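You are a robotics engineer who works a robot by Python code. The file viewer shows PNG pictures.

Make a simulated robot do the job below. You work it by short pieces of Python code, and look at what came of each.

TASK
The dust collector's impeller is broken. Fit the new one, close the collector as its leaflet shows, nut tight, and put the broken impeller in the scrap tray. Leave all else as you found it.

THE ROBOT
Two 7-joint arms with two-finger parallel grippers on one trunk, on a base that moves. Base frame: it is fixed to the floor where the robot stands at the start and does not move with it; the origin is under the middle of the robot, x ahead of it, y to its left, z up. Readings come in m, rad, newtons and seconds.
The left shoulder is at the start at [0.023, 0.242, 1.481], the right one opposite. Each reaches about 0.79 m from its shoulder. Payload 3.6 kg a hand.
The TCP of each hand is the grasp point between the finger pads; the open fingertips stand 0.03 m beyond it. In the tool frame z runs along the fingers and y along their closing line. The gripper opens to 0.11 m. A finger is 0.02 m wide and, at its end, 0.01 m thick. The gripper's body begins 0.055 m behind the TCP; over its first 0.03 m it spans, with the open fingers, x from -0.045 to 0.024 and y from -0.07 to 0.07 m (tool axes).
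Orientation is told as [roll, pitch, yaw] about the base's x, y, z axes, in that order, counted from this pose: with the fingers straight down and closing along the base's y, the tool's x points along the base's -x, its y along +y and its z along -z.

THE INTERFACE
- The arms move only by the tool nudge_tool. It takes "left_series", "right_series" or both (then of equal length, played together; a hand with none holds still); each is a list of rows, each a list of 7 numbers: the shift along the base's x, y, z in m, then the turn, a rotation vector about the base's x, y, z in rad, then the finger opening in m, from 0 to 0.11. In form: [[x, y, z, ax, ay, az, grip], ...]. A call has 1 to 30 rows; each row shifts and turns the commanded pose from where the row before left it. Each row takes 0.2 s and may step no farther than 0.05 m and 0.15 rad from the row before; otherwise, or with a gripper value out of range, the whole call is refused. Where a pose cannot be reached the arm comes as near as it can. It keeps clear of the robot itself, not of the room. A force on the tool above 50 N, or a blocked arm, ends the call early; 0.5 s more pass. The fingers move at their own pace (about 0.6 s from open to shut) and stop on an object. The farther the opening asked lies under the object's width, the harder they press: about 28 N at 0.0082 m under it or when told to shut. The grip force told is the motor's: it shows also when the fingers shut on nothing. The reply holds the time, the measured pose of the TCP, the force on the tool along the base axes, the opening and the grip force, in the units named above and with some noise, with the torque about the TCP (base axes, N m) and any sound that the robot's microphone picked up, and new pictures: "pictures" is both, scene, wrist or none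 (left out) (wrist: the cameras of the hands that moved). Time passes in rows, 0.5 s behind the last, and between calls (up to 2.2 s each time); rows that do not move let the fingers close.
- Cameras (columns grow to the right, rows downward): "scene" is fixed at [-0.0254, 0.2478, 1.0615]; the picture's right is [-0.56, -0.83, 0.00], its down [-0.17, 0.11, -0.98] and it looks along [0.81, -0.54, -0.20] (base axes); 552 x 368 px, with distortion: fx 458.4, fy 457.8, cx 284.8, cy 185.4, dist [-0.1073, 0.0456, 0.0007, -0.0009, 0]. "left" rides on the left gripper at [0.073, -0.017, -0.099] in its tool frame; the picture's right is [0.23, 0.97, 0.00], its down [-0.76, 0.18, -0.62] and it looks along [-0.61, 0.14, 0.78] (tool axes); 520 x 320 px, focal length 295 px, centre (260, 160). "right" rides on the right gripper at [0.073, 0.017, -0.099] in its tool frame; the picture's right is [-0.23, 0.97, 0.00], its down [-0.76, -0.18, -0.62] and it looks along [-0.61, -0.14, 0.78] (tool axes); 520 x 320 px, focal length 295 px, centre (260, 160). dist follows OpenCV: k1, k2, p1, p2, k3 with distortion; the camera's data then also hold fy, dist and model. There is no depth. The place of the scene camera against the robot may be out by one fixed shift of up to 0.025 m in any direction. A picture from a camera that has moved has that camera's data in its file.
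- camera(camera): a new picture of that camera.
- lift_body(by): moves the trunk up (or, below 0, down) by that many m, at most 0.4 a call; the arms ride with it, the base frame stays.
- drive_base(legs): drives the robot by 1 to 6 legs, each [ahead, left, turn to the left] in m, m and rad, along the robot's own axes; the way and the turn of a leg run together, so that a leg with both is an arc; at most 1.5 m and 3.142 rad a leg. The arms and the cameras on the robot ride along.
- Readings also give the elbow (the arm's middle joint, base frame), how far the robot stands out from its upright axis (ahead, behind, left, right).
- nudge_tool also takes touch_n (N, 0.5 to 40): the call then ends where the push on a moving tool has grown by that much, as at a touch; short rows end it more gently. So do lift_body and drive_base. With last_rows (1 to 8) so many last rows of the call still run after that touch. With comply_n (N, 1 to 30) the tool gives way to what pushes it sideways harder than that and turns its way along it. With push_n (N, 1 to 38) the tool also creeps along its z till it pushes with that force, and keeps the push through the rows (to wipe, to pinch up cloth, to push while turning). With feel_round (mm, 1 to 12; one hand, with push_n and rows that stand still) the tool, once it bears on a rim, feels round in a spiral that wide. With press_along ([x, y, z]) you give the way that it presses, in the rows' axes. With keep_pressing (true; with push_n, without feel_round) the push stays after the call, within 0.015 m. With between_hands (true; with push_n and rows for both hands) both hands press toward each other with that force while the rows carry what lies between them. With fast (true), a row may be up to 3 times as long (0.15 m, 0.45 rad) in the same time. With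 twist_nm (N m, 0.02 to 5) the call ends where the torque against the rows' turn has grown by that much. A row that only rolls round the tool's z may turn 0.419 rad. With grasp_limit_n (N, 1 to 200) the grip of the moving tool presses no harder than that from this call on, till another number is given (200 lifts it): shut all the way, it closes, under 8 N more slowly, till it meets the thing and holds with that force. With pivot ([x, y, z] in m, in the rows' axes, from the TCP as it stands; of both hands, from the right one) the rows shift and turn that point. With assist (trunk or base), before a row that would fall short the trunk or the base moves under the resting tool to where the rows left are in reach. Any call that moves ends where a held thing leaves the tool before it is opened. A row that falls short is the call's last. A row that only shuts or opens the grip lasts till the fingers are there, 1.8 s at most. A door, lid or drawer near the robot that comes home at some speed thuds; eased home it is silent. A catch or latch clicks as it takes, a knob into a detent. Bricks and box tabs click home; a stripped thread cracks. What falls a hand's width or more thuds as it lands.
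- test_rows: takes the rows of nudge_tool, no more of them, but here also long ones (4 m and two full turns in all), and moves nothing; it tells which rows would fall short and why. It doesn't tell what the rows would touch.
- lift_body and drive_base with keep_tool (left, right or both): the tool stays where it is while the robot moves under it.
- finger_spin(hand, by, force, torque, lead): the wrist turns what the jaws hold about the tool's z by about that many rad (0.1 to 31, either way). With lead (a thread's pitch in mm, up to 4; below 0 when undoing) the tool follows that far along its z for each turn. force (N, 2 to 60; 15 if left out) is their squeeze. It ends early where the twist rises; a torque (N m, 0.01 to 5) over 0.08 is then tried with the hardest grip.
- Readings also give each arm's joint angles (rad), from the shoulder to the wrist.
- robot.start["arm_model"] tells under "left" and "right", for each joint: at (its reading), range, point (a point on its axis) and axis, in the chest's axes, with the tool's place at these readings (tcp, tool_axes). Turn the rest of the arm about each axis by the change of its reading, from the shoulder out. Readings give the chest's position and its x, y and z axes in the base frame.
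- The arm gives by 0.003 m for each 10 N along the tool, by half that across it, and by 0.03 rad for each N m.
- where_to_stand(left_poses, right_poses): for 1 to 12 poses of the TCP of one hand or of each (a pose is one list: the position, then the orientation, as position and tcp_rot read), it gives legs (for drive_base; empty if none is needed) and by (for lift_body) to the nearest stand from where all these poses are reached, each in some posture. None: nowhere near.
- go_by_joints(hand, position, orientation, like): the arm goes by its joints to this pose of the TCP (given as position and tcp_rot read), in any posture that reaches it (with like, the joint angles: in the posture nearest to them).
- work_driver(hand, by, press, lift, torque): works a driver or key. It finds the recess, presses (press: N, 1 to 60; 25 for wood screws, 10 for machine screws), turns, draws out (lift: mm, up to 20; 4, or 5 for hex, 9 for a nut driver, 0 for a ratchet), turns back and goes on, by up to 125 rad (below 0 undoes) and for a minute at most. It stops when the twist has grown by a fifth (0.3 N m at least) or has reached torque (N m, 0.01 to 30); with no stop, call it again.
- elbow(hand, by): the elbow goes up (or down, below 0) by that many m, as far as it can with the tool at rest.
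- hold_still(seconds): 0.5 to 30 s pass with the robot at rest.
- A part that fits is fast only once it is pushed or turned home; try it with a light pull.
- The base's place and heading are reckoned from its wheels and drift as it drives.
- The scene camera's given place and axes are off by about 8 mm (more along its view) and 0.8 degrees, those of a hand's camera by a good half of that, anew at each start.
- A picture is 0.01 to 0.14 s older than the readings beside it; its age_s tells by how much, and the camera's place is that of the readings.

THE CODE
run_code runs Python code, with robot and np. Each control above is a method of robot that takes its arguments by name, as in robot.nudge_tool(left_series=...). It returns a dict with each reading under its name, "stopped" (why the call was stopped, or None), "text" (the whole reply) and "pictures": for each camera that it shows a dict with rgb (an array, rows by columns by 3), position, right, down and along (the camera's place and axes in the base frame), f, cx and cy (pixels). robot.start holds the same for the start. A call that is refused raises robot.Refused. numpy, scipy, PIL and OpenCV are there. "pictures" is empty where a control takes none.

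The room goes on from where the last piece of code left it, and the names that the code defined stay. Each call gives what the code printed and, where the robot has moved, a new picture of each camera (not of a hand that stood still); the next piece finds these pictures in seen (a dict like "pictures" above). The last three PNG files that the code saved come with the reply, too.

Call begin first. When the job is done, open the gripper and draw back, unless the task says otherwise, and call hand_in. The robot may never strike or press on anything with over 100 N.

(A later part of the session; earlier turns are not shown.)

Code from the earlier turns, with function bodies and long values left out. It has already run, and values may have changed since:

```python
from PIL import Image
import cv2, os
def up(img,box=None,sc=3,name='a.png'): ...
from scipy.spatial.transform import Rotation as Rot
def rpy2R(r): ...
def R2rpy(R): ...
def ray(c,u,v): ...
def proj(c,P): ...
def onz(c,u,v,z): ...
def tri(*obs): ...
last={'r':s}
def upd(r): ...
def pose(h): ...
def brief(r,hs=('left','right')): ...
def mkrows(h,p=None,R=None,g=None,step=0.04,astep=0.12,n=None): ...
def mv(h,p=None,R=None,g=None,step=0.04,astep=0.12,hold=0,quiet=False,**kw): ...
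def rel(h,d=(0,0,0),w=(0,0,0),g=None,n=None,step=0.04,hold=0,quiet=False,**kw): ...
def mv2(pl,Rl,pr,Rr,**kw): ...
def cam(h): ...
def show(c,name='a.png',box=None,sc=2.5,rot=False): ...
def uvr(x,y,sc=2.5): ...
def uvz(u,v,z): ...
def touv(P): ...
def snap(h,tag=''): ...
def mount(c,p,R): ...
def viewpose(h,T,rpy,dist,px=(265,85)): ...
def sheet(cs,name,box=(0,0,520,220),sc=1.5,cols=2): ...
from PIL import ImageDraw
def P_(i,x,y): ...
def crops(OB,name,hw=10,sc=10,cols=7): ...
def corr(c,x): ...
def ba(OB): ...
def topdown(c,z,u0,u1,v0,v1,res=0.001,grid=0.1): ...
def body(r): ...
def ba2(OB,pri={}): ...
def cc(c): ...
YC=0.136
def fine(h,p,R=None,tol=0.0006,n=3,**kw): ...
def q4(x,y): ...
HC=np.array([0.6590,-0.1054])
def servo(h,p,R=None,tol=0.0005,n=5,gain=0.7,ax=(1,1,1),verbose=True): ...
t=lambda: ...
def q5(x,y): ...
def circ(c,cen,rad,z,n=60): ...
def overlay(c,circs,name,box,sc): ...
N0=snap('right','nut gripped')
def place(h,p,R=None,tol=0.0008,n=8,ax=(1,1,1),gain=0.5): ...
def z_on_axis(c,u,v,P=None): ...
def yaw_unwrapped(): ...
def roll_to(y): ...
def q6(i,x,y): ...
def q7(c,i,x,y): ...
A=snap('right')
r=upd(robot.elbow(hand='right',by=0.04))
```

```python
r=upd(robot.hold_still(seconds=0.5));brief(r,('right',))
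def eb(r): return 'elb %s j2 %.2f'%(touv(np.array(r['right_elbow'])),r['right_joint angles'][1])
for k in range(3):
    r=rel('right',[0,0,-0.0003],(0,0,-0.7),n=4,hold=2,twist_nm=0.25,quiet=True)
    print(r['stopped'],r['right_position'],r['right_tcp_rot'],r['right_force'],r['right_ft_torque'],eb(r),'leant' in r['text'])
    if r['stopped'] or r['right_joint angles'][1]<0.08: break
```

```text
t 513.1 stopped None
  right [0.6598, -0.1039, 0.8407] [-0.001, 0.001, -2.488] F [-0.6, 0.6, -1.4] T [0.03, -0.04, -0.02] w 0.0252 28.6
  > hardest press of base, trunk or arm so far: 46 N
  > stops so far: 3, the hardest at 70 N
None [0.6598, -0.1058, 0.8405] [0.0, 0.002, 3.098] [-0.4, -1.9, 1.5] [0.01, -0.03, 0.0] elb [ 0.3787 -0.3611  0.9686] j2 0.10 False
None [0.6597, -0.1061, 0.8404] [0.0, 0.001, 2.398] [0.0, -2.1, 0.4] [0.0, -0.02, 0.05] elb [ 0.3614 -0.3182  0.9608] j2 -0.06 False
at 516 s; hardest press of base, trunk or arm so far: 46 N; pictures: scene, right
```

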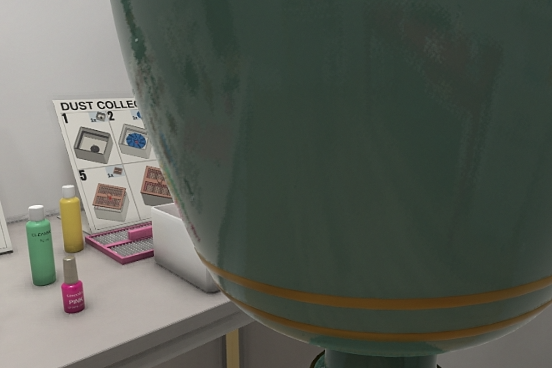

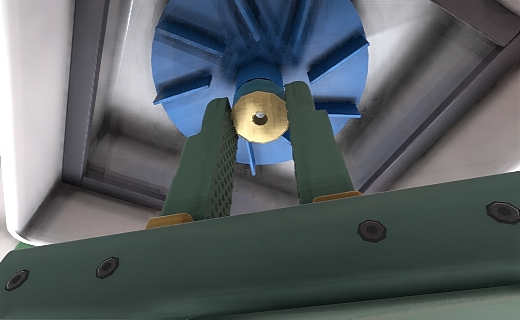

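```python
def elbow_out(th=0.22):
    if last['r']['right_joint angles'][1]<th:
        r=upd(robot.elbow(hand='right',by=0.035))
        if r['stopped'] or 'leant' in r['text']: brief(r,('right',))
        return r
def log(r,tag=''): print(tag,r['stopped'],r['right_position'],'yaw %.2f'%yaw_unwrapped(),'F',r['right_force'],'Tz',r['right_ft_torque'][2],'w',r['right_grip_width'],eb(r),'LEANT' if 'leant' in r['text'] else '')
elbow_out();log(last['r'],'elbow')
r=rel('right',[0,0,-0.0002],(0,0,-0.9),n=5,hold=2,twist_nm=0.25,quiet=True);log(r)
elbow_out();log(last['r'],'elbow')
r=rel('right',[0,0,0.001],hold=3,quiet=True);log(r,'pull')
r=rel('right',[0,0,0.001],hold=3,quiet=True);log(r,'pull')
r=rel('right',[0,0,-0.002],hold=3,quiet=True);log(r,'back')
A=snap('right');show(A,'a.png',(190,30,330,170),6)
```

```text
elbow None [0.6596, -0.1058, 0.8404] yaw 2.40 F [2.8, -1.8, -0.8] Tz 0.01 w 0.0252 elb [ 0.4212 -0.43    0.9939] j2 0.34 
 None [0.6584, -0.1053, 0.841] yaw 1.50 F [1.3, -6.5, 2.2] Tz 0.01 w 0.0252 elb [ 0.3762 -0.3583  0.9661] j2 0.09 
elbow None [0.6584, -0.1051, 0.841] yaw 1.49 F [0.3, -5.9, 0.8] Tz 0.06 w 0.0252 elb [ 0.4109 -0.4147  0.9882] j2 0.29 
pull None [0.6584, -0.1051, 0.841] yaw 1.49 F [0.6, -5.9, -0.3] Tz -0.03 w 0.0252 elb [ 0.4109 -0.4147  0.9882] j2 0.29 
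pull None [0.6584, -0.1051, 0.841] yaw 1.49 F [1.9, -4.6, -3.6] Tz 0.0 w 0.0252 elb [ 0.4061 -0.4088  0.985 ] j2 0.27 
back None [0.6584, -0.1051, 0.841] yaw 1.49 F [-0.6, -7.8, 2.7] Tz -0.01 w 0.0252 elb [ 0.403  -0.4067  0.9845] j2 0.26
at 522 s; hardest press of base, trunk or arm so far: 46 N; pictures: scene, right, a.png
```

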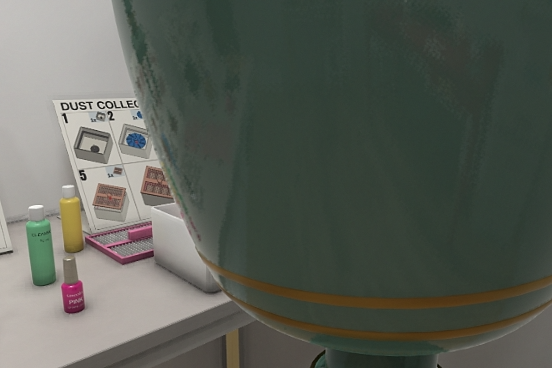

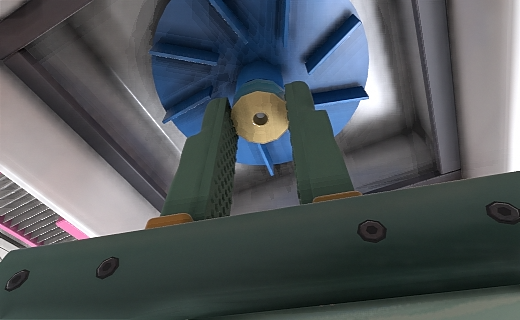

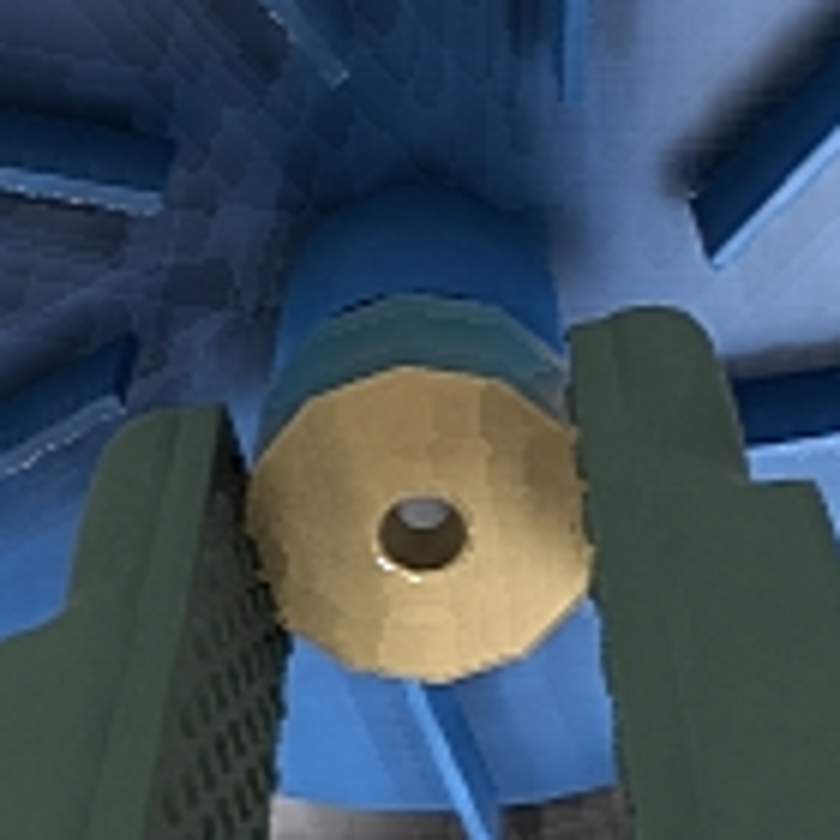

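```python
turned=4.2
AX=np.array([0.6590,-0.1049])
def regrip(y=5.3):
    z=ZN-(turned-4.2)/(2*np.pi)*0.001
    r=rel('right',g=0.038,hold=2,quiet=True)
    if r['stopped']: log(r,'open');return False
    d=y-yaw_unwrapped();n=int(np.ceil(abs(d)/0.25));p=pose('right')[0]
    r=rel('right',np.r_[AX,z]-p,(0,0,d),n=n,hold=2,quiet=True)
    if r['stopped']: log(r,'back');return False
    place('right',np.r_[AX,z],[0,0,y],ax=(1,1,0.4),tol=0.0009,n=5)
    elbow_out(0.28)
    r=rel('right',g=0.0,hold=2,quiet=True);log(r,'grip')
    return not r['stopped']
def stroke(ymin=1.5,tw=0.15,da=0.85):
    global turned
    while yaw_unwrapped()>ymin+0.1:
        y0=yaw_unwrapped();a=min(da,y0-ymin)
        F=np.array(last['r']['right_force']);F[2]-=1.0
        d=np.clip(F*np.array([0.00012,0.00012,0.0002]),-0.001,0.001)+[0,0,-a/(2*np.pi)*0.001]
        r=rel('right',d,(0,0,-a),n=5,hold=2,twist_nm=tw,quiet=True)
        turned+=y0-yaw_unwrapped();log(r,'%.1f'%turned)
        if r['stopped'] or 'leant' in r['text'] or abs(r['right_ft_torque'][2])>0.15: return False
        if r['right_joint angles'][1]<0.22:
            elbow_out()
            if last['r']['right_joint angles'][1]<0.18: print('elbow stays in');return False
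    return True
ZN=0.8405
for k in range(2):
    if not regrip(): break
    if not stroke(): break
A=snap('right');show(A,'a.png',(190,30,330,170),6)
```

```text
placed 4 [0.6585, -0.1043, 0.8406] [-0.001, -0.001, -0.988] [0.0, -0.6, 0.9]
grip None [0.6587, -0.1056, 0.8416] yaw 5.29 F [-0.9, -0.4, -0.9] Tz -0.05 w 0.026 elb [ 0.4176 -0.4255  0.9942] j2 0.33 
5.0 None [0.6595, -0.1054, 0.8401] yaw 4.45 F [-1.9, -1.0, 0.2] Tz -0.04 w 0.0254 elb [ 0.3794 -0.3628  0.9672] j2 0.10 
5.9 None [0.6594, -0.1056, 0.8399] yaw 3.60 F [1.6, -2.7, 1.7] Tz -0.01 w 0.0254 elb [ 0.3775 -0.3545  0.966 ] j2 0.08 
6.7 None [0.6591, -0.1057, 0.8397] yaw 2.75 F [2.2, -3.4, -0.1] Tz 0.04 w 0.0253 elb [ 0.3727 -0.3522  0.969 ] j2 0.07 
7.6 None [0.659, -0.1057, 0.8396] yaw 1.90 F [-2.9, -0.1, -0.9] Tz 0.06 w 0.0253 elb [ 0.3781 -0.364   0.966 ] j2 0.10 
8.0 None [0.6589, -0.1059, 0.8398] yaw 1.50 F [-2.6, -3.0, -0.5] Tz 0.02 w 0.0253 elb [ 0.3828 -0.3754  0.9684] j2 0.14 
   placed 4 [0.6595, -0.1056, 0.8405] [-0.003, -0.007, -0.986] [-0.5, -0.3, -0.6]
grip None [0.6585, -0.1054, 0.8408] yaw 5.30 F [-1.0, -0.7, 2.5] Tz 0.02 w 0.0261 elb [ 0.4172 -0.426   0.9955] j2 0.33 
8.8 None [0.6591, -0.1056, 0.8401] yaw 4.45 F [-1.5, -1.7, 1.1] Tz -0.02 w 0.0254 elb [ 0.3791 -0.3649  0.9679] j2 0.11 
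9.7 None [0.6604, -0.1065, 0.8395] yaw 3.60 F [1.7, -3.9, 3.4] Tz 0.0 w 0.0254 elb [ 0.375  -0.3562  0.9679] j2 0.09 
10.5 None [0.6608, -0.108, 0.8398] yaw 2.75 F [0.0, -5.5, 2.9] Tz 0.04 w 0.0254 elb [ 0.3755 -0.3537  0.9664] j2 0.07 
11.4 None [0.6582, -0.1075, 0.8396] yaw 1.90 F [2.5, -2.6, -0.4] Tz -0.01 w 0.0254 elb [ 0.3704 -0.3569  0.9642] j2 0.08 
11.8 None [0.658, -0.1072, 0.8395] yaw 1.50 F [-5.2, -5.0, 1.0] Tz 0.02 w 0.0251 elb [ 0.3857 -0.3801  0.9753] j2 0.16
at 570 s; hardest press of base, trunk or arm so far: 46 N; pictures: scene, a.png
```

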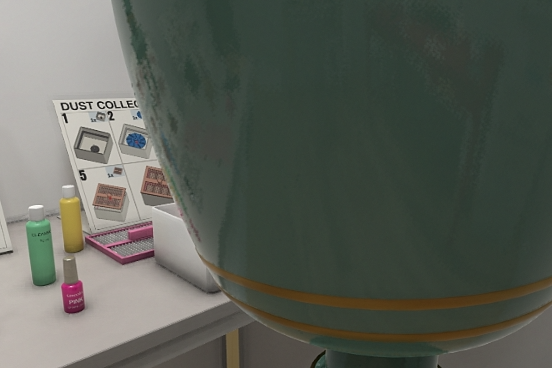

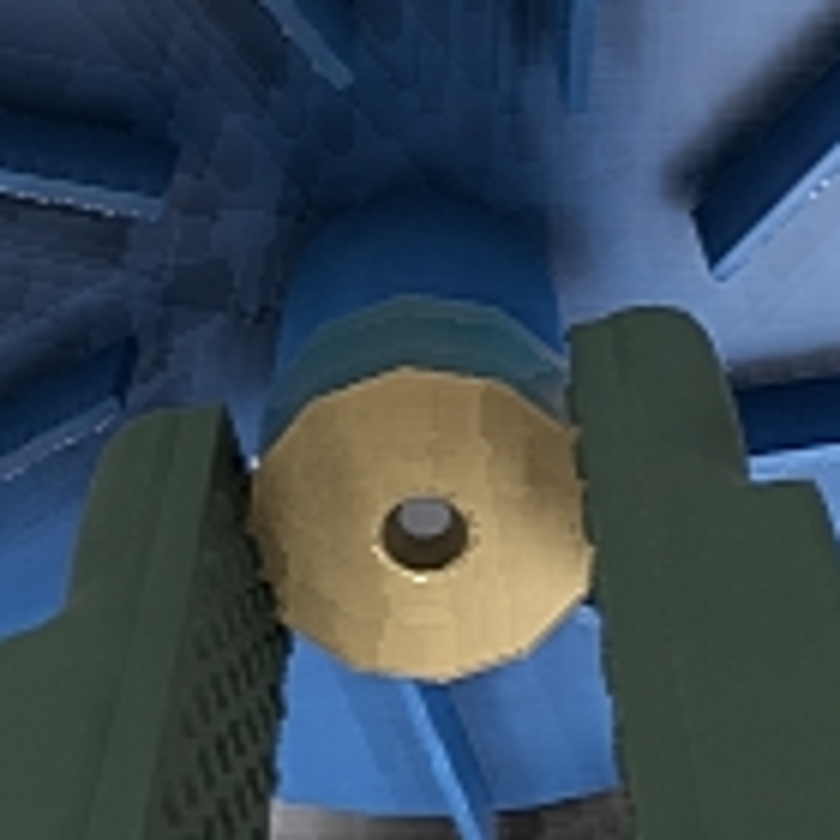

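```python
print(onz(cc(A),190+425/6,30+534/6,0.8163))
r=rel('right',g=0.038,hold=3,quiet=True);log(r)
B1=snap('right')
def draw_housing(c,name,cen=HC,yaw=YC,sc=2.5):
    im=Image.fromarray(c['rgb']).crop((0,0,520,240)).resize((int(520*sc),int(240*sc)),Image.BICUBIC);d=ImageDraw.Draw(im)
    Rz=Rot.from_euler('z',yaw).as_matrix()
    for hw,z,col in [(0.085,0.855,'red'),(0.080,0.855,'lime')]:
        pts=[]
        for s_ in np.linspace(-1,1,41):
            pts+=[(s_,1),(s_,-1),(1,s_),(-1,s_)]
        P=np.array([[cen[0],cen[1],z]+Rz@[a*hw,b*hw,0] for a,b in pts])
        for q in proj(cc(c),P)*sc:
            if abs(q).max()<5000: d.ellipse([q[0]-1,q[1]-1,q[0]+1,q[1]+1],fill=col)
    im.save(name)
draw_housing(B1,'a.png');draw_housing(N0,'b.png')
show(B1,'c.png',(190,30,330,170),6)
```

```text
[ 0.6597 -0.1066  0.8163]
 None [0.6583, -0.107, 0.8391] yaw 1.50 F [0.8, -0.2, -0.3] Tz 0.04 w 0.038 elb [ 0.4182 -0.4266  0.9956] j2 0.34
at 572 s; hardest press of base, trunk or arm so far: 46 N; pictures: scene, right, a.png, b.png, c.png
```

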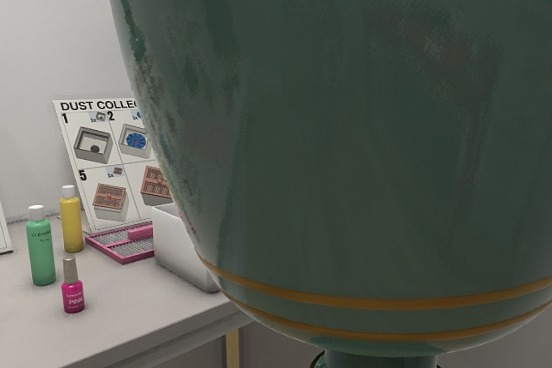

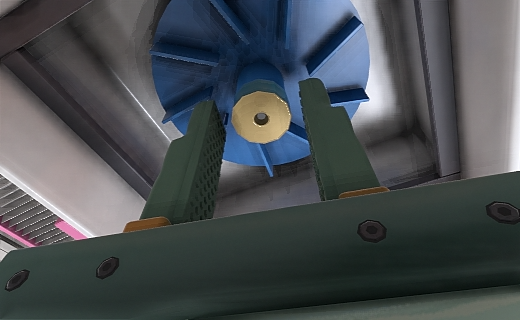

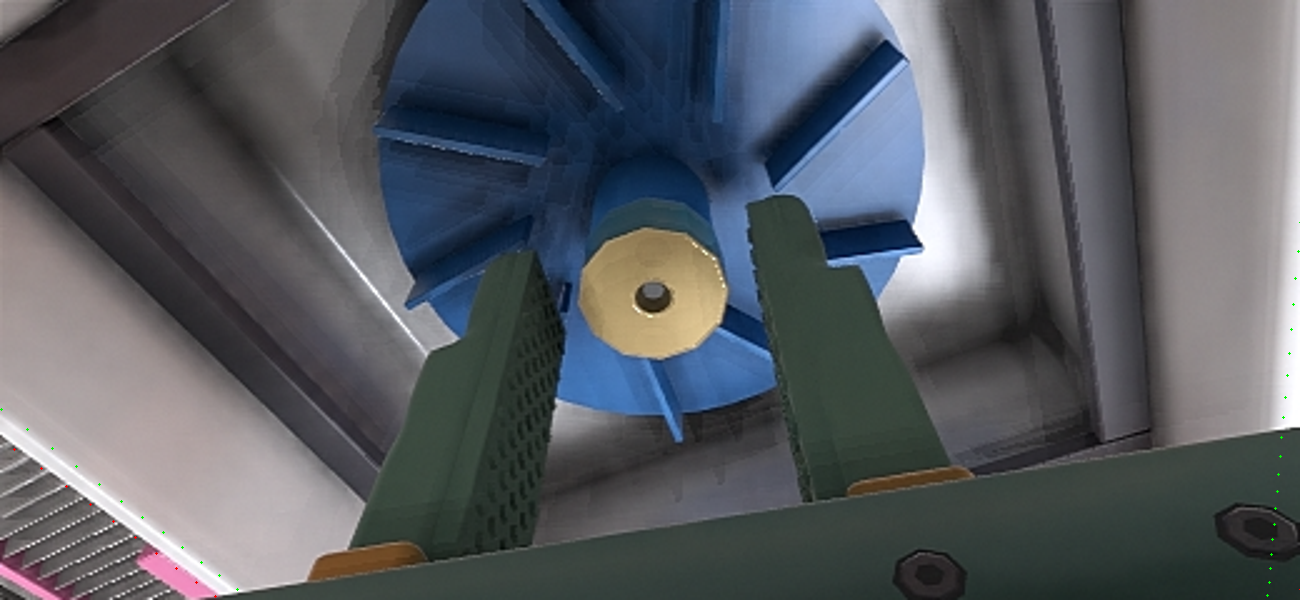

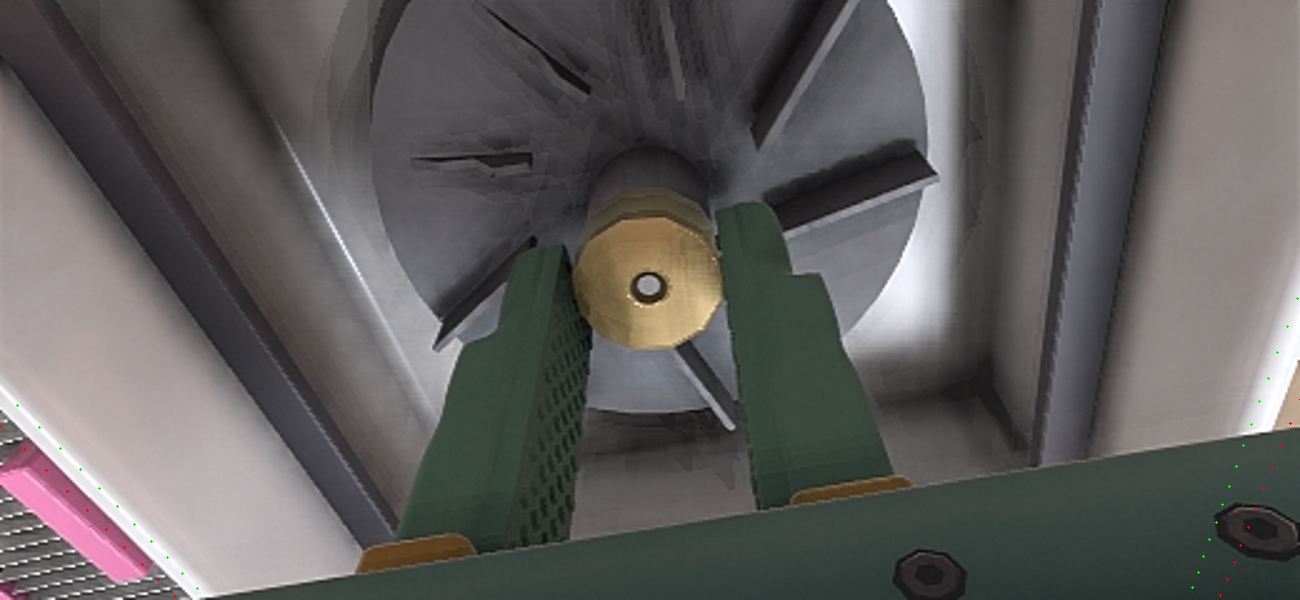

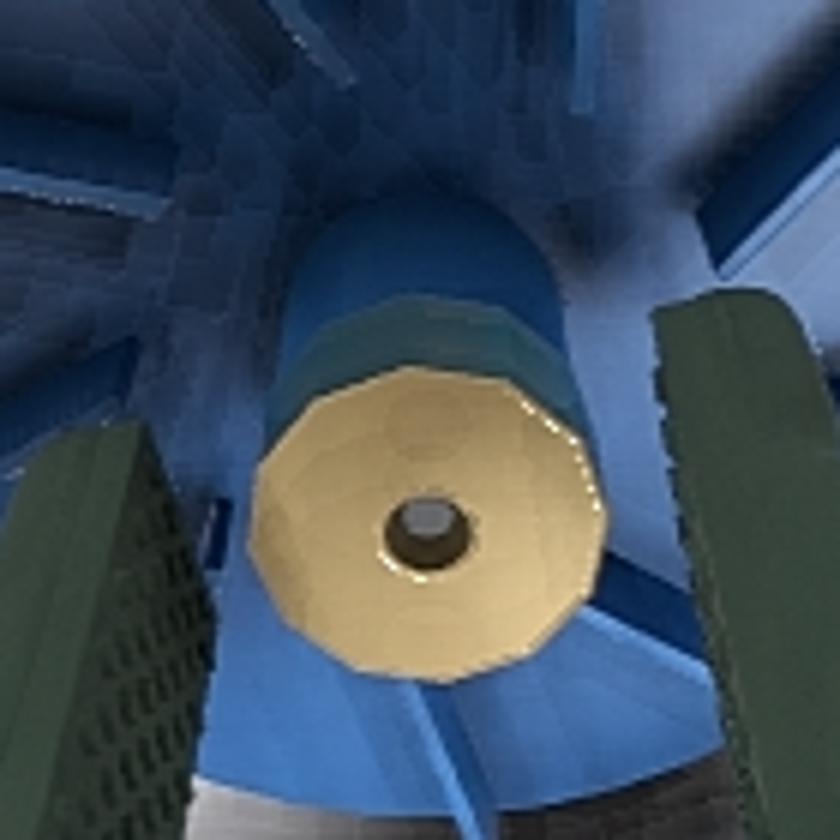

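```python
AX=np.array([0.6593,-0.1065])
def stroke(ymin=1.5,tw=0.15,da=0.8):
    global turned,AX
    ps=[]
    while yaw_unwrapped()>ymin+0.1:
        y0=yaw_unwrapped();a=min(da,y0-ymin)
        F=np.array(last['r']['right_force']);F[2]-=0.5
        d=np.clip(F*np.array([0.00012,0.00012,0.0002]),-0.001,0.001)+[0,0,-a/(2*np.pi)*0.001]
        r=rel('right',d,(0,0,-a),n=7,hold=2,twist_nm=tw,quiet=True)
        turned+=y0-yaw_unwrapped();log(r,'%.1f'%turned);ps.append(r['right_position'][:2])
        if r['stopped'] or 'leant' in r['text'] or abs(r['right_ft_torque'][2])>0.15: return False
        if r['right_joint angles'][1]<0.22:
            elbow_out()
            if last['r']['right_joint angles'][1]<0.18: print('elbow stays in');return False
    AX=np.mean(ps[-4:],0);print('AX',AX)
    return True
for k in range(3):
    if not regrip(): break
    if not stroke(): break
A=snap('right');show(A,'a.png',(190,30,330,170),6)
```

```text
placed 4 [0.6595, -0.106, 0.8392] [0.001, -0.001, -0.984] [0.3, 0.7, -1.1]
grip None [0.659, -0.1056, 0.8395] yaw 5.30 F [-0.9, -1.5, 0.8] Tz -0.01 w 0.0261 elb [ 0.4204 -0.4296  0.9927] j2 0.34 
12.6 None [0.6596, -0.106, 0.8394] yaw 4.50 F [-2.1, -0.2, -0.6] Tz -0.03 w 0.0252 elb [ 0.3796 -0.3673  0.9686] j2 0.12 
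13.4 None [0.66, -0.1063, 0.8393] yaw 3.70 F [1.3, -2.0, -0.1] Tz 0.01 w 0.0252 elb [ 0.375  -0.3524  0.9664] j2 0.07 
14.2 None [0.6589, -0.107, 0.8381] yaw 2.90 F [-0.8, -2.0, -0.3] Tz 0.03 w 0.0252 elb [ 0.3772 -0.3623  0.9702] j2 0.10 
15.0 None [0.6588, -0.1073, 0.838] yaw 2.10 F [1.1, -3.3, -0.6] Tz -0.06 w 0.0252 elb [ 0.3736 -0.3562  0.9676] j2 0.08 
15.6 None [0.6588, -0.1071, 0.8378] yaw 1.50 F [-1.5, -1.1, -0.9] Tz 0.0 w 0.0252 elb [ 0.3714 -0.3588  0.9658] j2 0.08 
AX [ 0.6591 -0.1069]
   placed 0 [0.6589, -0.1063, 0.8401] [0.002, -0.002, -0.982] [0.3, -0.7, 0.3]
grip None [0.6588, -0.1064, 0.8393] yaw 5.30 F [-0.9, 0.5, 0.3] Tz -0.04 w 0.026 elb [ 0.4201 -0.4295  0.991 ] j2 0.33 
16.4 None [0.6591, -0.1065, 0.8392] yaw 4.50 F [2.0, -2.4, 0.4] Tz -0.03 w 0.0252 elb [ 0.3799 -0.365   0.9713] j2 0.12 
17.2 None [0.6595, -0.1055, 0.8394] yaw 3.70 F [-1.6, -3.1, 0.4] Tz 0.03 w 0.0252 elb [ 0.374  -0.3525  0.9667] j2 0.07 
18.0 None [0.6596, -0.1071, 0.8376] yaw 2.89 F [-2.3, -0.3, 0.7] Tz 0.0 w 0.0252 elb [ 0.3764 -0.3613  0.9678] j2 0.09 
18.8 None [0.6595, -0.1076, 0.8374] yaw 2.09 F [1.0, -0.4, 0.9] Tz -0.03 w 0.0252 elb [ 0.3745 -0.3556  0.9663] j2 0.08 
19.4 None [0.6584, -0.1068, 0.8388] yaw 1.50 F [-3.0, -1.2, -0.1] Tz -0.03 w 0.0252 elb [ 0.3722 -0.354   0.9678] j2 0.08 
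AX [ 0.6593 -0.1068]
   placed 1 [0.659, -0.1072, 0.8383] [0.002, -0.001, -0.985] [-0.5, -0.1, -1.2]
grip None [0.659, -0.1073, 0.8383] yaw 5.30 F [-0.2, -1.5, 0.2] Tz 0.02 w 0.026 elb [ 0.419  -0.4252  0.9934] j2 0.33 
20.2 None [0.6586, -0.1075, 0.8382] yaw 4.49 F [2.5, 1.0, -0.2] Tz -0.03 w 0.0252 elb [ 0.3764 -0.3647  0.9656] j2 0.11 
21.0 None [0.6589, -0.1078, 0.8377] yaw 3.70 F [-2.3, -2.8, 0.7] Tz 0.03 w 0.0251 elb [ 0.377  -0.3639  0.9656] j2 0.10 
21.8 None [0.659, -0.1074, 0.8376] yaw 2.90 F [-0.8, 1.7, 3.2] Tz 0.02 w 0.0251 elb [ 0.3746 -0.3595  0.9652] j2 0.09 
22.6 None [0.6589, -0.1071, 0.8374] yaw 2.09 F [1.8, 1.0, 3.9] Tz 0.04 w 0.0251 elb [ 0.3718 -0.3566  0.9654] j2 0.08 
23.2 None [0.6591, -0.1075, 0.8373] yaw 1.51 F [1.9, 2.4, 1.1] Tz 0.0 w 0.0251 elb [ 0.3771 -0.3655  0.9661] j2 0.11 
AX [ 0.659  -0.1075]
at 639 s; hardest press of base, trunk or arm so far: 46 N; pictures: scene, right, a.png
```

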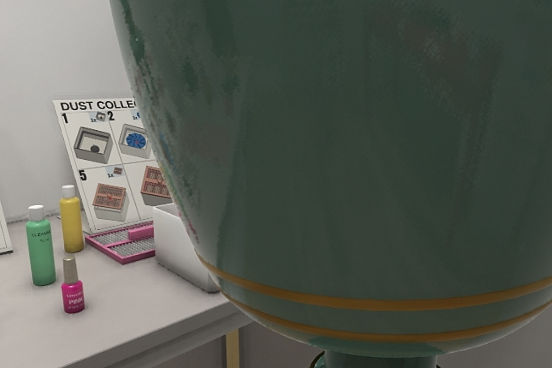

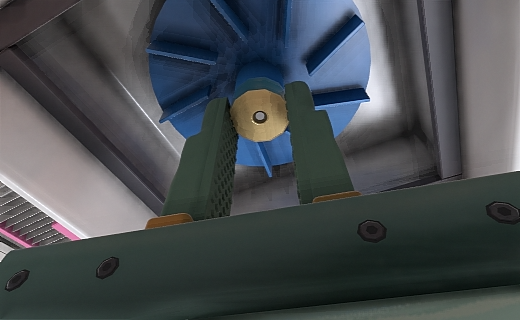

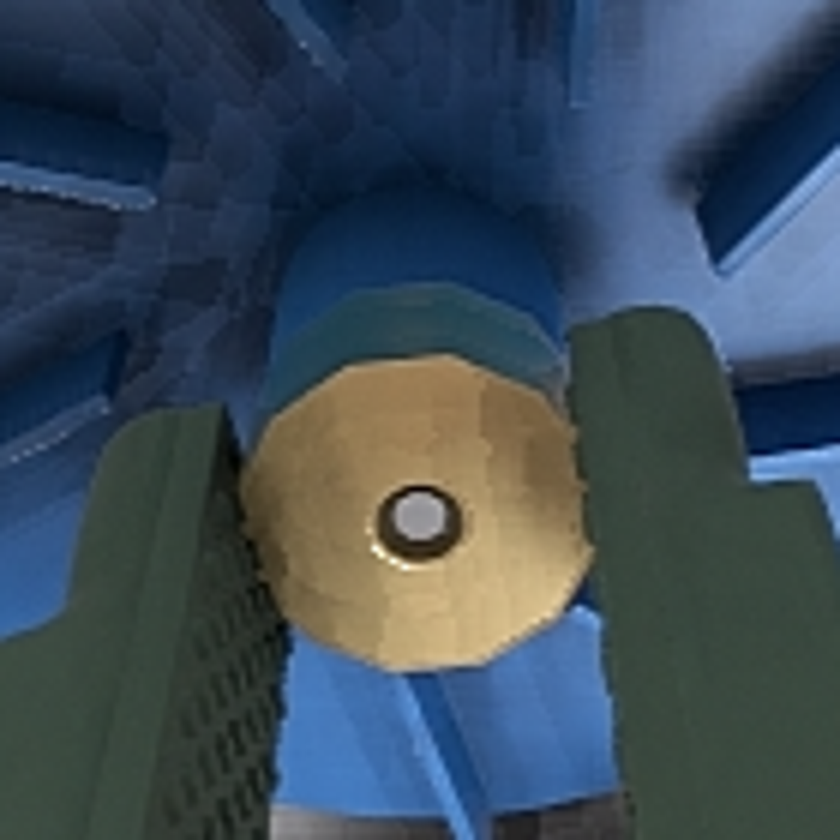

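```python
for k in range(3):
    if not regrip(): break
    if not stroke(): break
r=upd(robot.hold_still(seconds=0.8));log(r)
A=snap('right');show(A,'a.png',(190,30,330,170),6);draw_housing(A,'b.png',AX)
```

```text
placed 0 [0.6585, -0.1069, 0.8364] [0.001, -0.001, -0.981] [-0.8, -0.4, 0.4]
grip None [0.6593, -0.1071, 0.8371] yaw 5.30 F [-0.4, 0.5, 0.6] Tz 0.02 w 0.0259 elb [ 0.4151 -0.4267  0.992 ] j2 0.33 
24.0 None [0.6587, -0.1084, 0.8363] yaw 4.50 F [0.7, -2.4, 0.2] Tz 0.03 w 0.0251 elb [ 0.3804 -0.3653  0.9652] j2 0.12 
24.8 stopped in row 8 (right hand): the torque grew by the amount asked; the commanded pose is now the measured one [0.6584, -0.1086, 0.8362] yaw 3.70 F [-2.6, 0.0, 1.1] Tz -0.05 w 0.0251 elb [ 0.37   -0.3493  0.9633] j2 0.06 
 None [0.6584, -0.1086, 0.8362] yaw 3.71 F [-1.2, -0.5, 1.5] Tz -0.08 w 0.0251 elb [ 0.37   -0.3493  0.9633] j2 0.07
at 652 s; hardest press of base, trunk or arm so far: 46 N; pictures: scene, right, a.png, b.png
```

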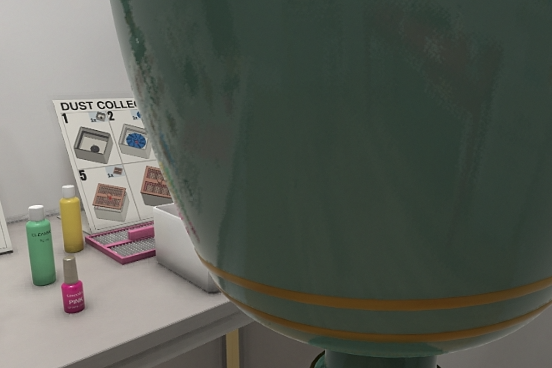

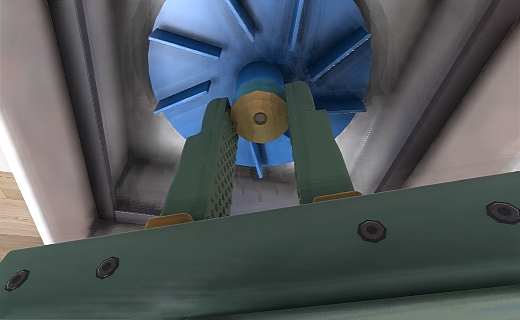

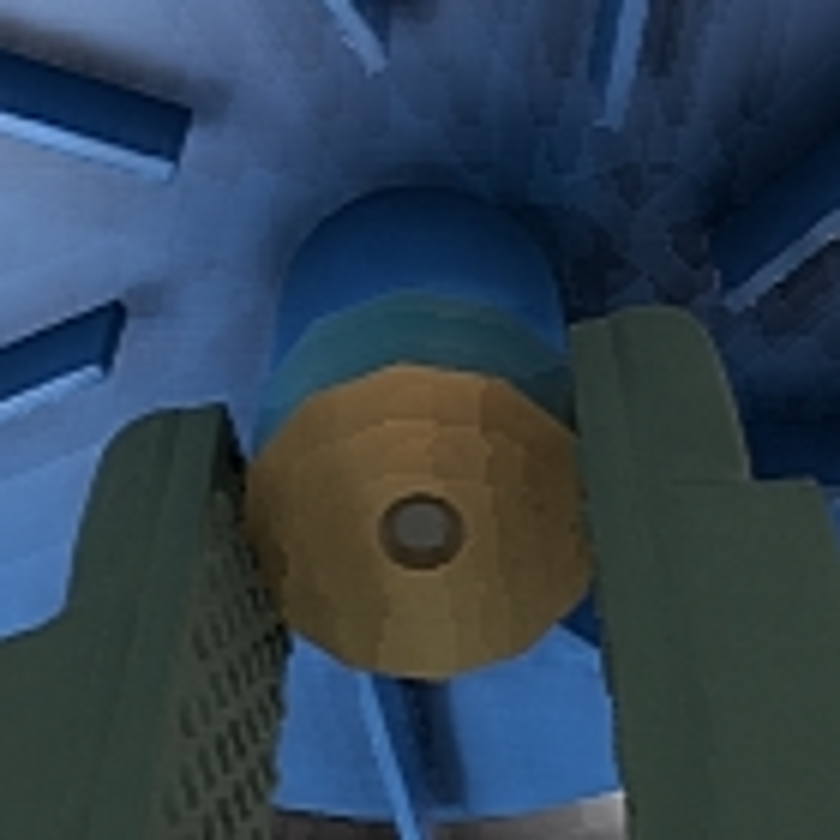

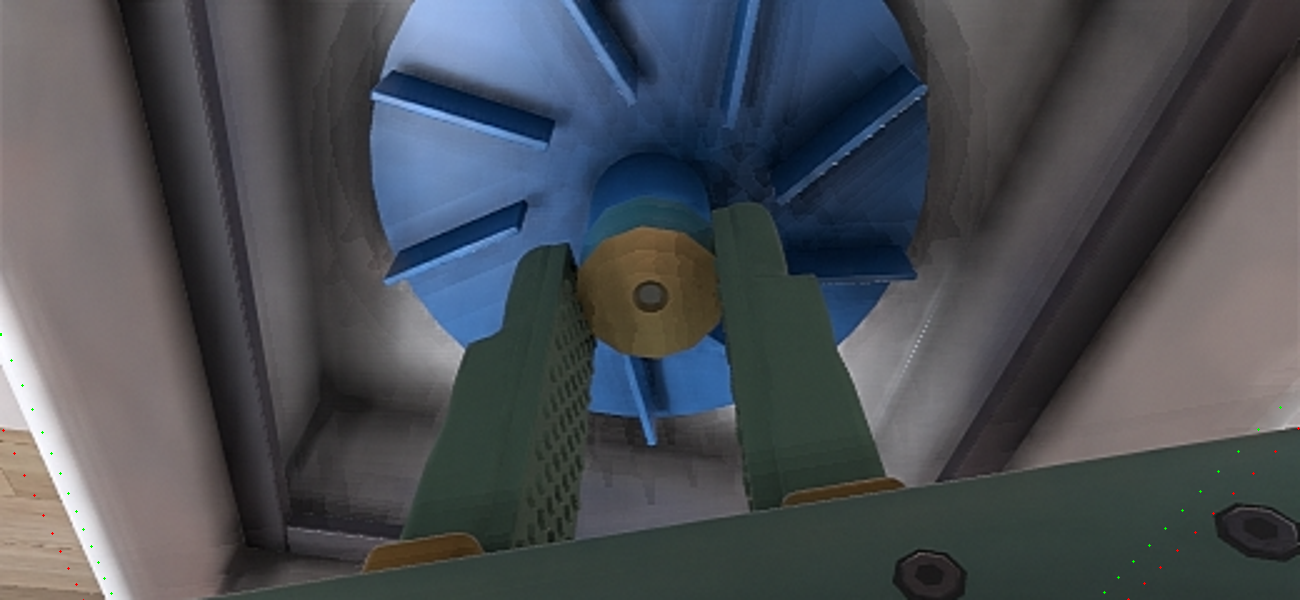

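```python
elbow_out();log(last['r'],'elbow')
T0_=snap('right')
for k in range(6):
    r=rel('right',(0,0,0),(0,0,-0.04),n=2,hold=4,twist_nm=0.35,quiet=True);log(r,'%d'%k)
    if r['stopped'] or r['right_ft_torque'][2]>0.3: break
T1_=snap('right');sheet([T0_,T1_],'a.png',(130,0,390,200),3,2);draw_housing(T1_,'b.png',AX)
```

```text
elbow None [0.6583, -0.1087, 0.8362] yaw 3.70 F [-1.5, -1.5, 0.2] Tz -0.1 w 0.0251 elb [ 0.4093 -0.4156  0.987 ] j2 0.29 
0 None [0.6583, -0.1087, 0.8362] yaw 3.67 F [-1.9, -0.1, 0.2] Tz 0.07 w 0.0251 elb [ 0.4034 -0.4106  0.9819] j2 0.27 
1 None [0.6584, -0.1087, 0.8362] yaw 3.63 F [0.1, 2.4, -0.2] Tz 0.12 w 0.0251 elb [ 0.3956 -0.4022  0.9783] j2 0.24 
2 None [0.6584, -0.1089, 0.8362] yaw 3.59 F [-3.4, 2.5, -1.0] Tz 0.13 w 0.0251 elb [ 0.3899 -0.3902  0.975 ] j2 0.20 
3 None [0.6584, -0.1089, 0.8362] yaw 3.55 F [-2.7, 1.5, 1.7] Tz 0.11 w 0.0251 elb [ 0.3888 -0.3867  0.973 ] j2 0.19 
4 None [0.6584, -0.1089, 0.8362] yaw 3.51 F [-1.0, -0.4, 1.9] Tz 0.12 w 0.0251 elb [ 0.3886 -0.3835  0.9703] j2 0.18 
5 None [0.6584, -0.1089, 0.8362] yaw 3.47 F [1.2, 2.5, 1.2] Tz 0.14 w 0.0251 elb [ 0.3844 -0.3822  0.9706] j2 0.17
at 661 s; hardest press of base, trunk or arm so far: 46 N; pictures: scene, right, a.png, b.png
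```

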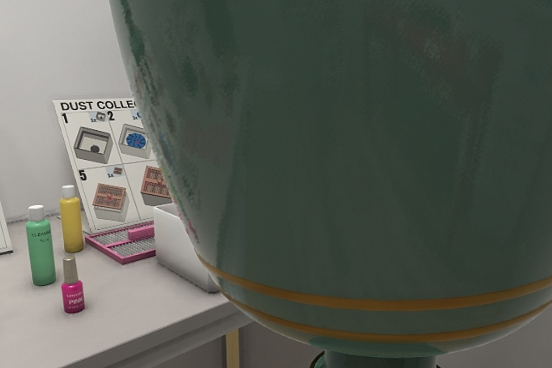

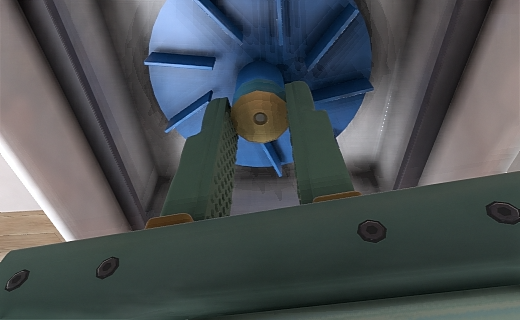

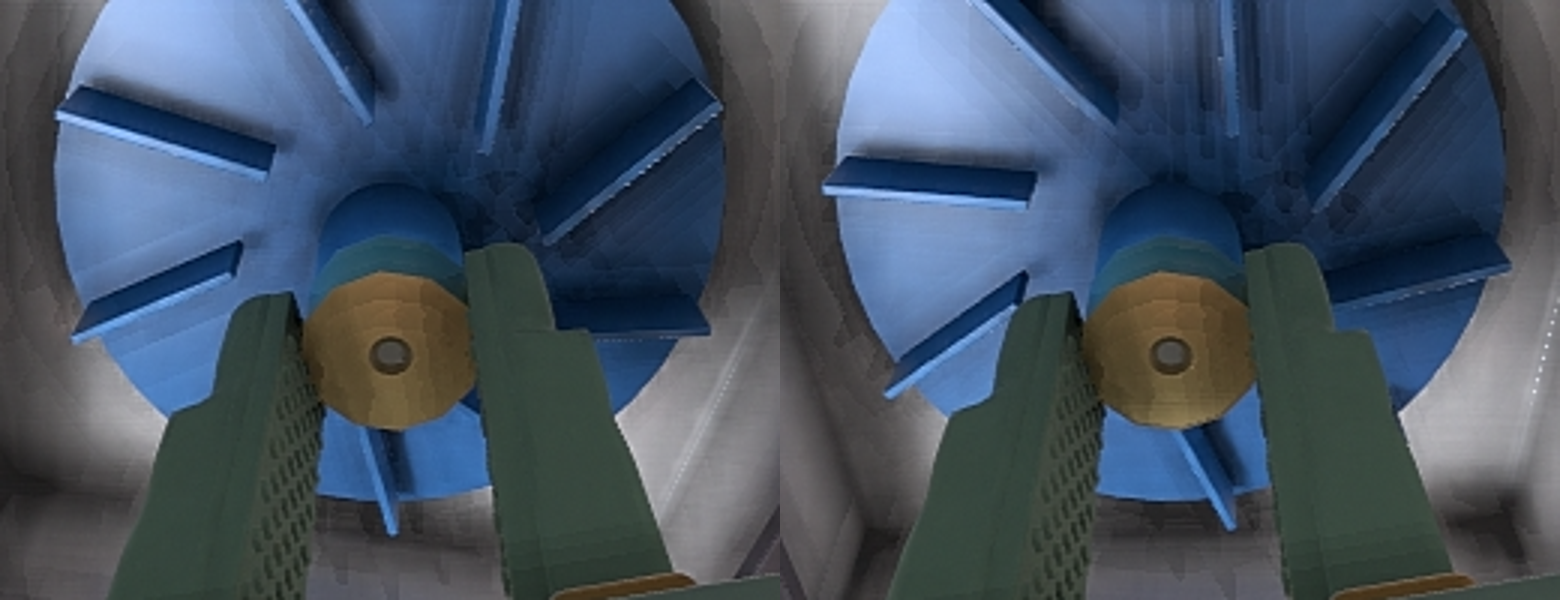

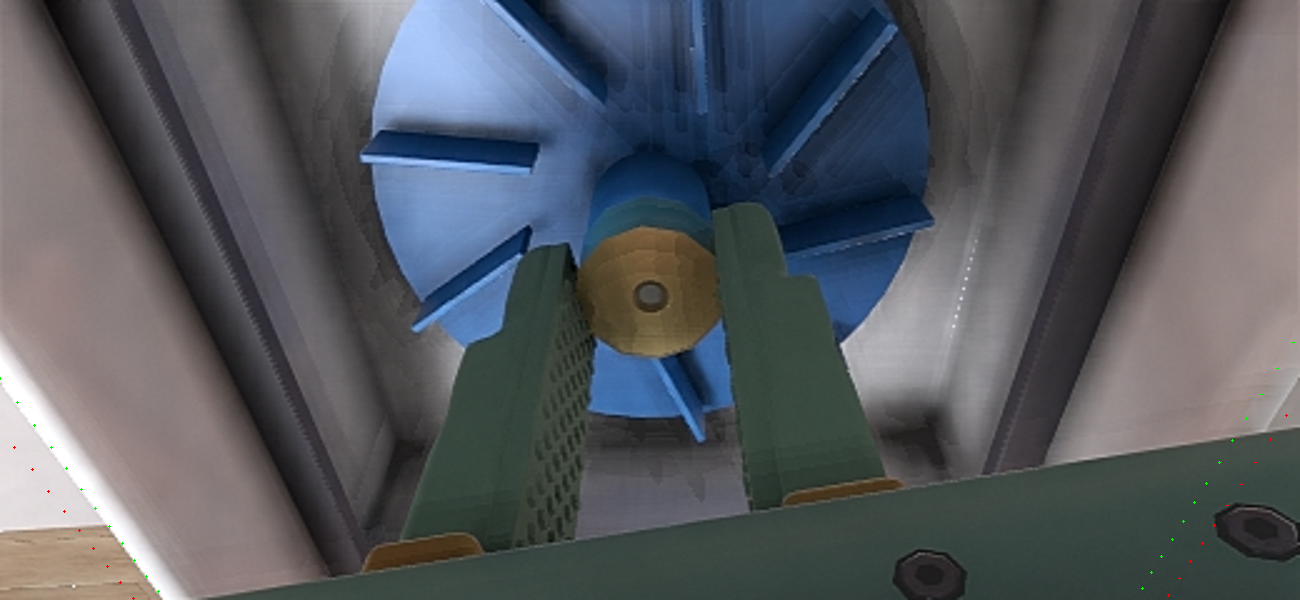

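```python
def nutview(c,cen,z,hw=0.022,res=0.00008):
    cc_=cc(c);xs=np.arange(-hw,hw,res)
    X,Y=np.meshgrid(xs,-xs)
    P=np.stack([cen[0]+X,cen[1]+Y,z+0*X],-1)-cc_['position']
    d=P@cc_['along']
    mx=(cc_['f']*(P@cc_['right'])/d+cc_['cx']-0.5).astype(np.float32);my=(cc_['f']*(P@cc_['down'])/d+cc_['cy']-0.5).astype(np.float32)
    im=cv2.remap(c['rgb'],mx,my,cv2.INTER_CUBIC).astype(float)
    return Image.fromarray(np.clip(255*(im/200)**0.7,0,255).astype(np.uint8))
def nutsheet(cs,name,cen,z=0.8128,**kw):
    ims=[nutview(c,cen,z,**kw) for c in cs];o=Image.new('RGB',(sum(i.width for i in ims),ims[0].height))
    for k,i in enumerate(ims): o.paste(i,(k*i.width,0))
    o.save(name)
AX=np.array([0.6585,-0.1085])
nutsheet([T0_,T1_],'a.png',AX,res=0.00006)
nutsheet([T0_,T1_],'b.png',AX,z=0.789,hw=0.07,res=0.0002)
```

```text
at 661 s; hardest press of base, trunk or arm so far: 46 N; pictures: a.png, b.png
```

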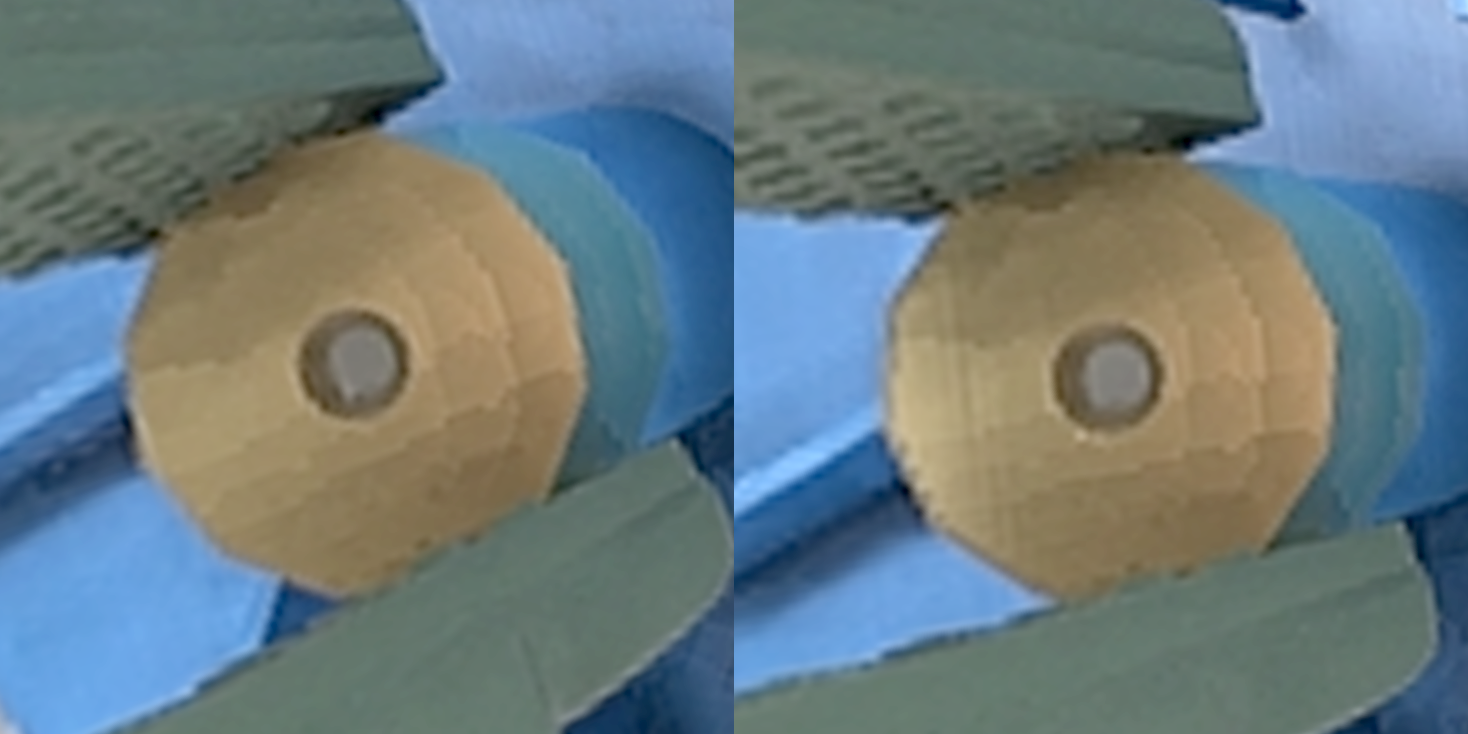

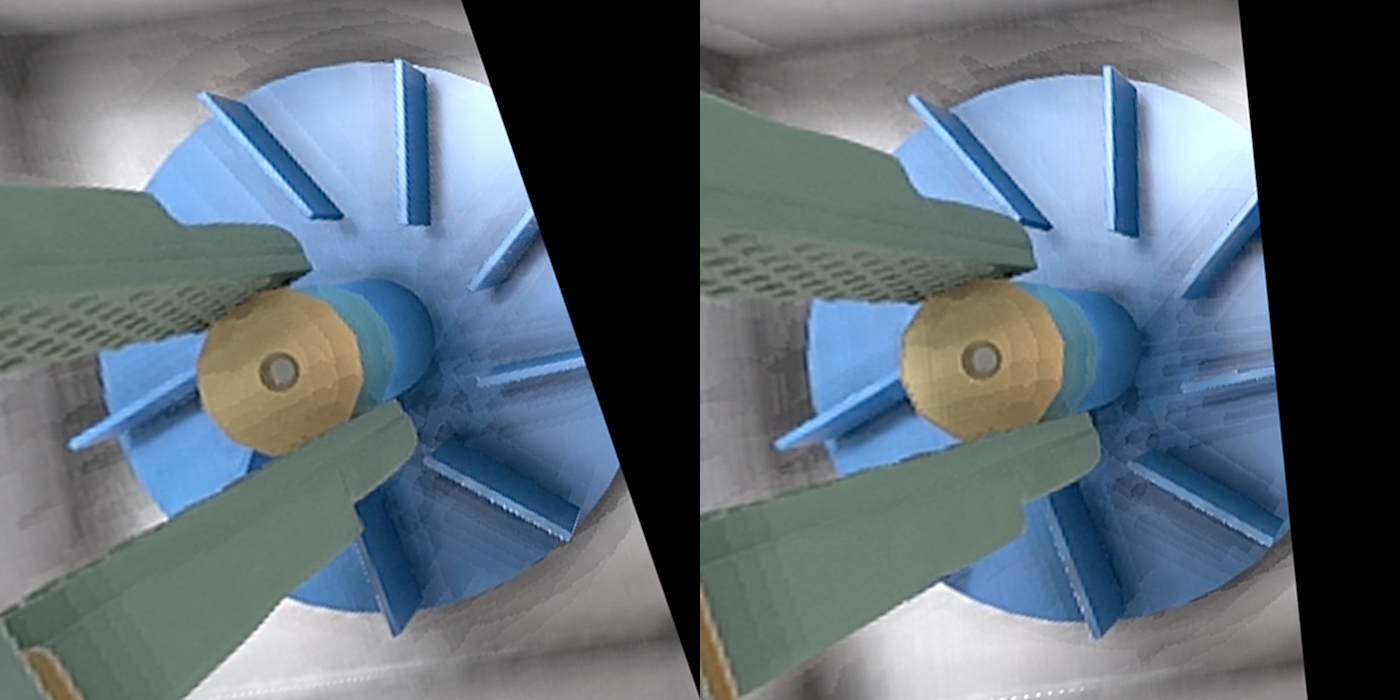

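```python
elbow_out();log(last['r'],'elbow')
for k in range(6):
    r=rel('right',(0,0,0),(0,0,-0.06),n=2,hold=6,twist_nm=0.3,quiet=True);log(r,'%d'%k)
    if r['stopped'] or r['right_ft_torque'][2]>0.26: break
print([l for l in r['text'].split('\n') if 'sound' in l or 'heard' in l])
T2_=snap('right')
nutsheet([T1_,T2_],'a.png',AX,res=0.00006)
nutsheet([T1_,T2_],'b.png',AX,z=0.789,hw=0.07,res=0.0002)
```

```text
elbow None [0.6585, -0.1093, 0.8364] yaw 3.47 F [1.1, 3.2, 0.7] Tz -0.07 w 0.0251 elb [ 0.4109 -0.4225  0.9893] j2 0.32 
0 None [0.6586, -0.1093, 0.8364] yaw 3.41 F [1.1, 3.2, -0.1] Tz 0.09 w 0.0251 elb [ 0.4076 -0.4172  0.9857] j2 0.30 
1 None [0.6586, -0.1093, 0.8364] yaw 3.35 F [-1.6, 0.5, 2.0] Tz 0.05 w 0.0251 elb [ 0.399  -0.407   0.9816] j2 0.26 
2 None [0.6586, -0.1093, 0.8363] yaw 3.29 F [2.0, -2.7, 1.2] Tz 0.08 w 0.0251 elb [ 0.3923 -0.3954  0.9773] j2 0.22 
3 None [0.6586, -0.1093, 0.8363] yaw 3.23 F [-1.2, -1.2, 0.7] Tz 0.11 w 0.0251 elb [ 0.387  -0.3842  0.9713] j2 0.18 
4 None [0.6586, -0.1093, 0.8363] yaw 3.17 F [-5.5, -3.5, 4.4] Tz 0.09 w 0.0251 elb [ 0.3877 -0.3787  0.97  ] j2 0.17 
5 None [0.6586, -0.1093, 0.8363] yaw 3.11 F [-4.1, -4.7, 4.5] Tz 0.06 w 0.0251 elb [ 0.3825 -0.3752  0.9667] j2 0.15 
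[]
at 675 s; hardest press of base, trunk or arm so far: 46 N; pictures: scene, right, a.png, b.png
```

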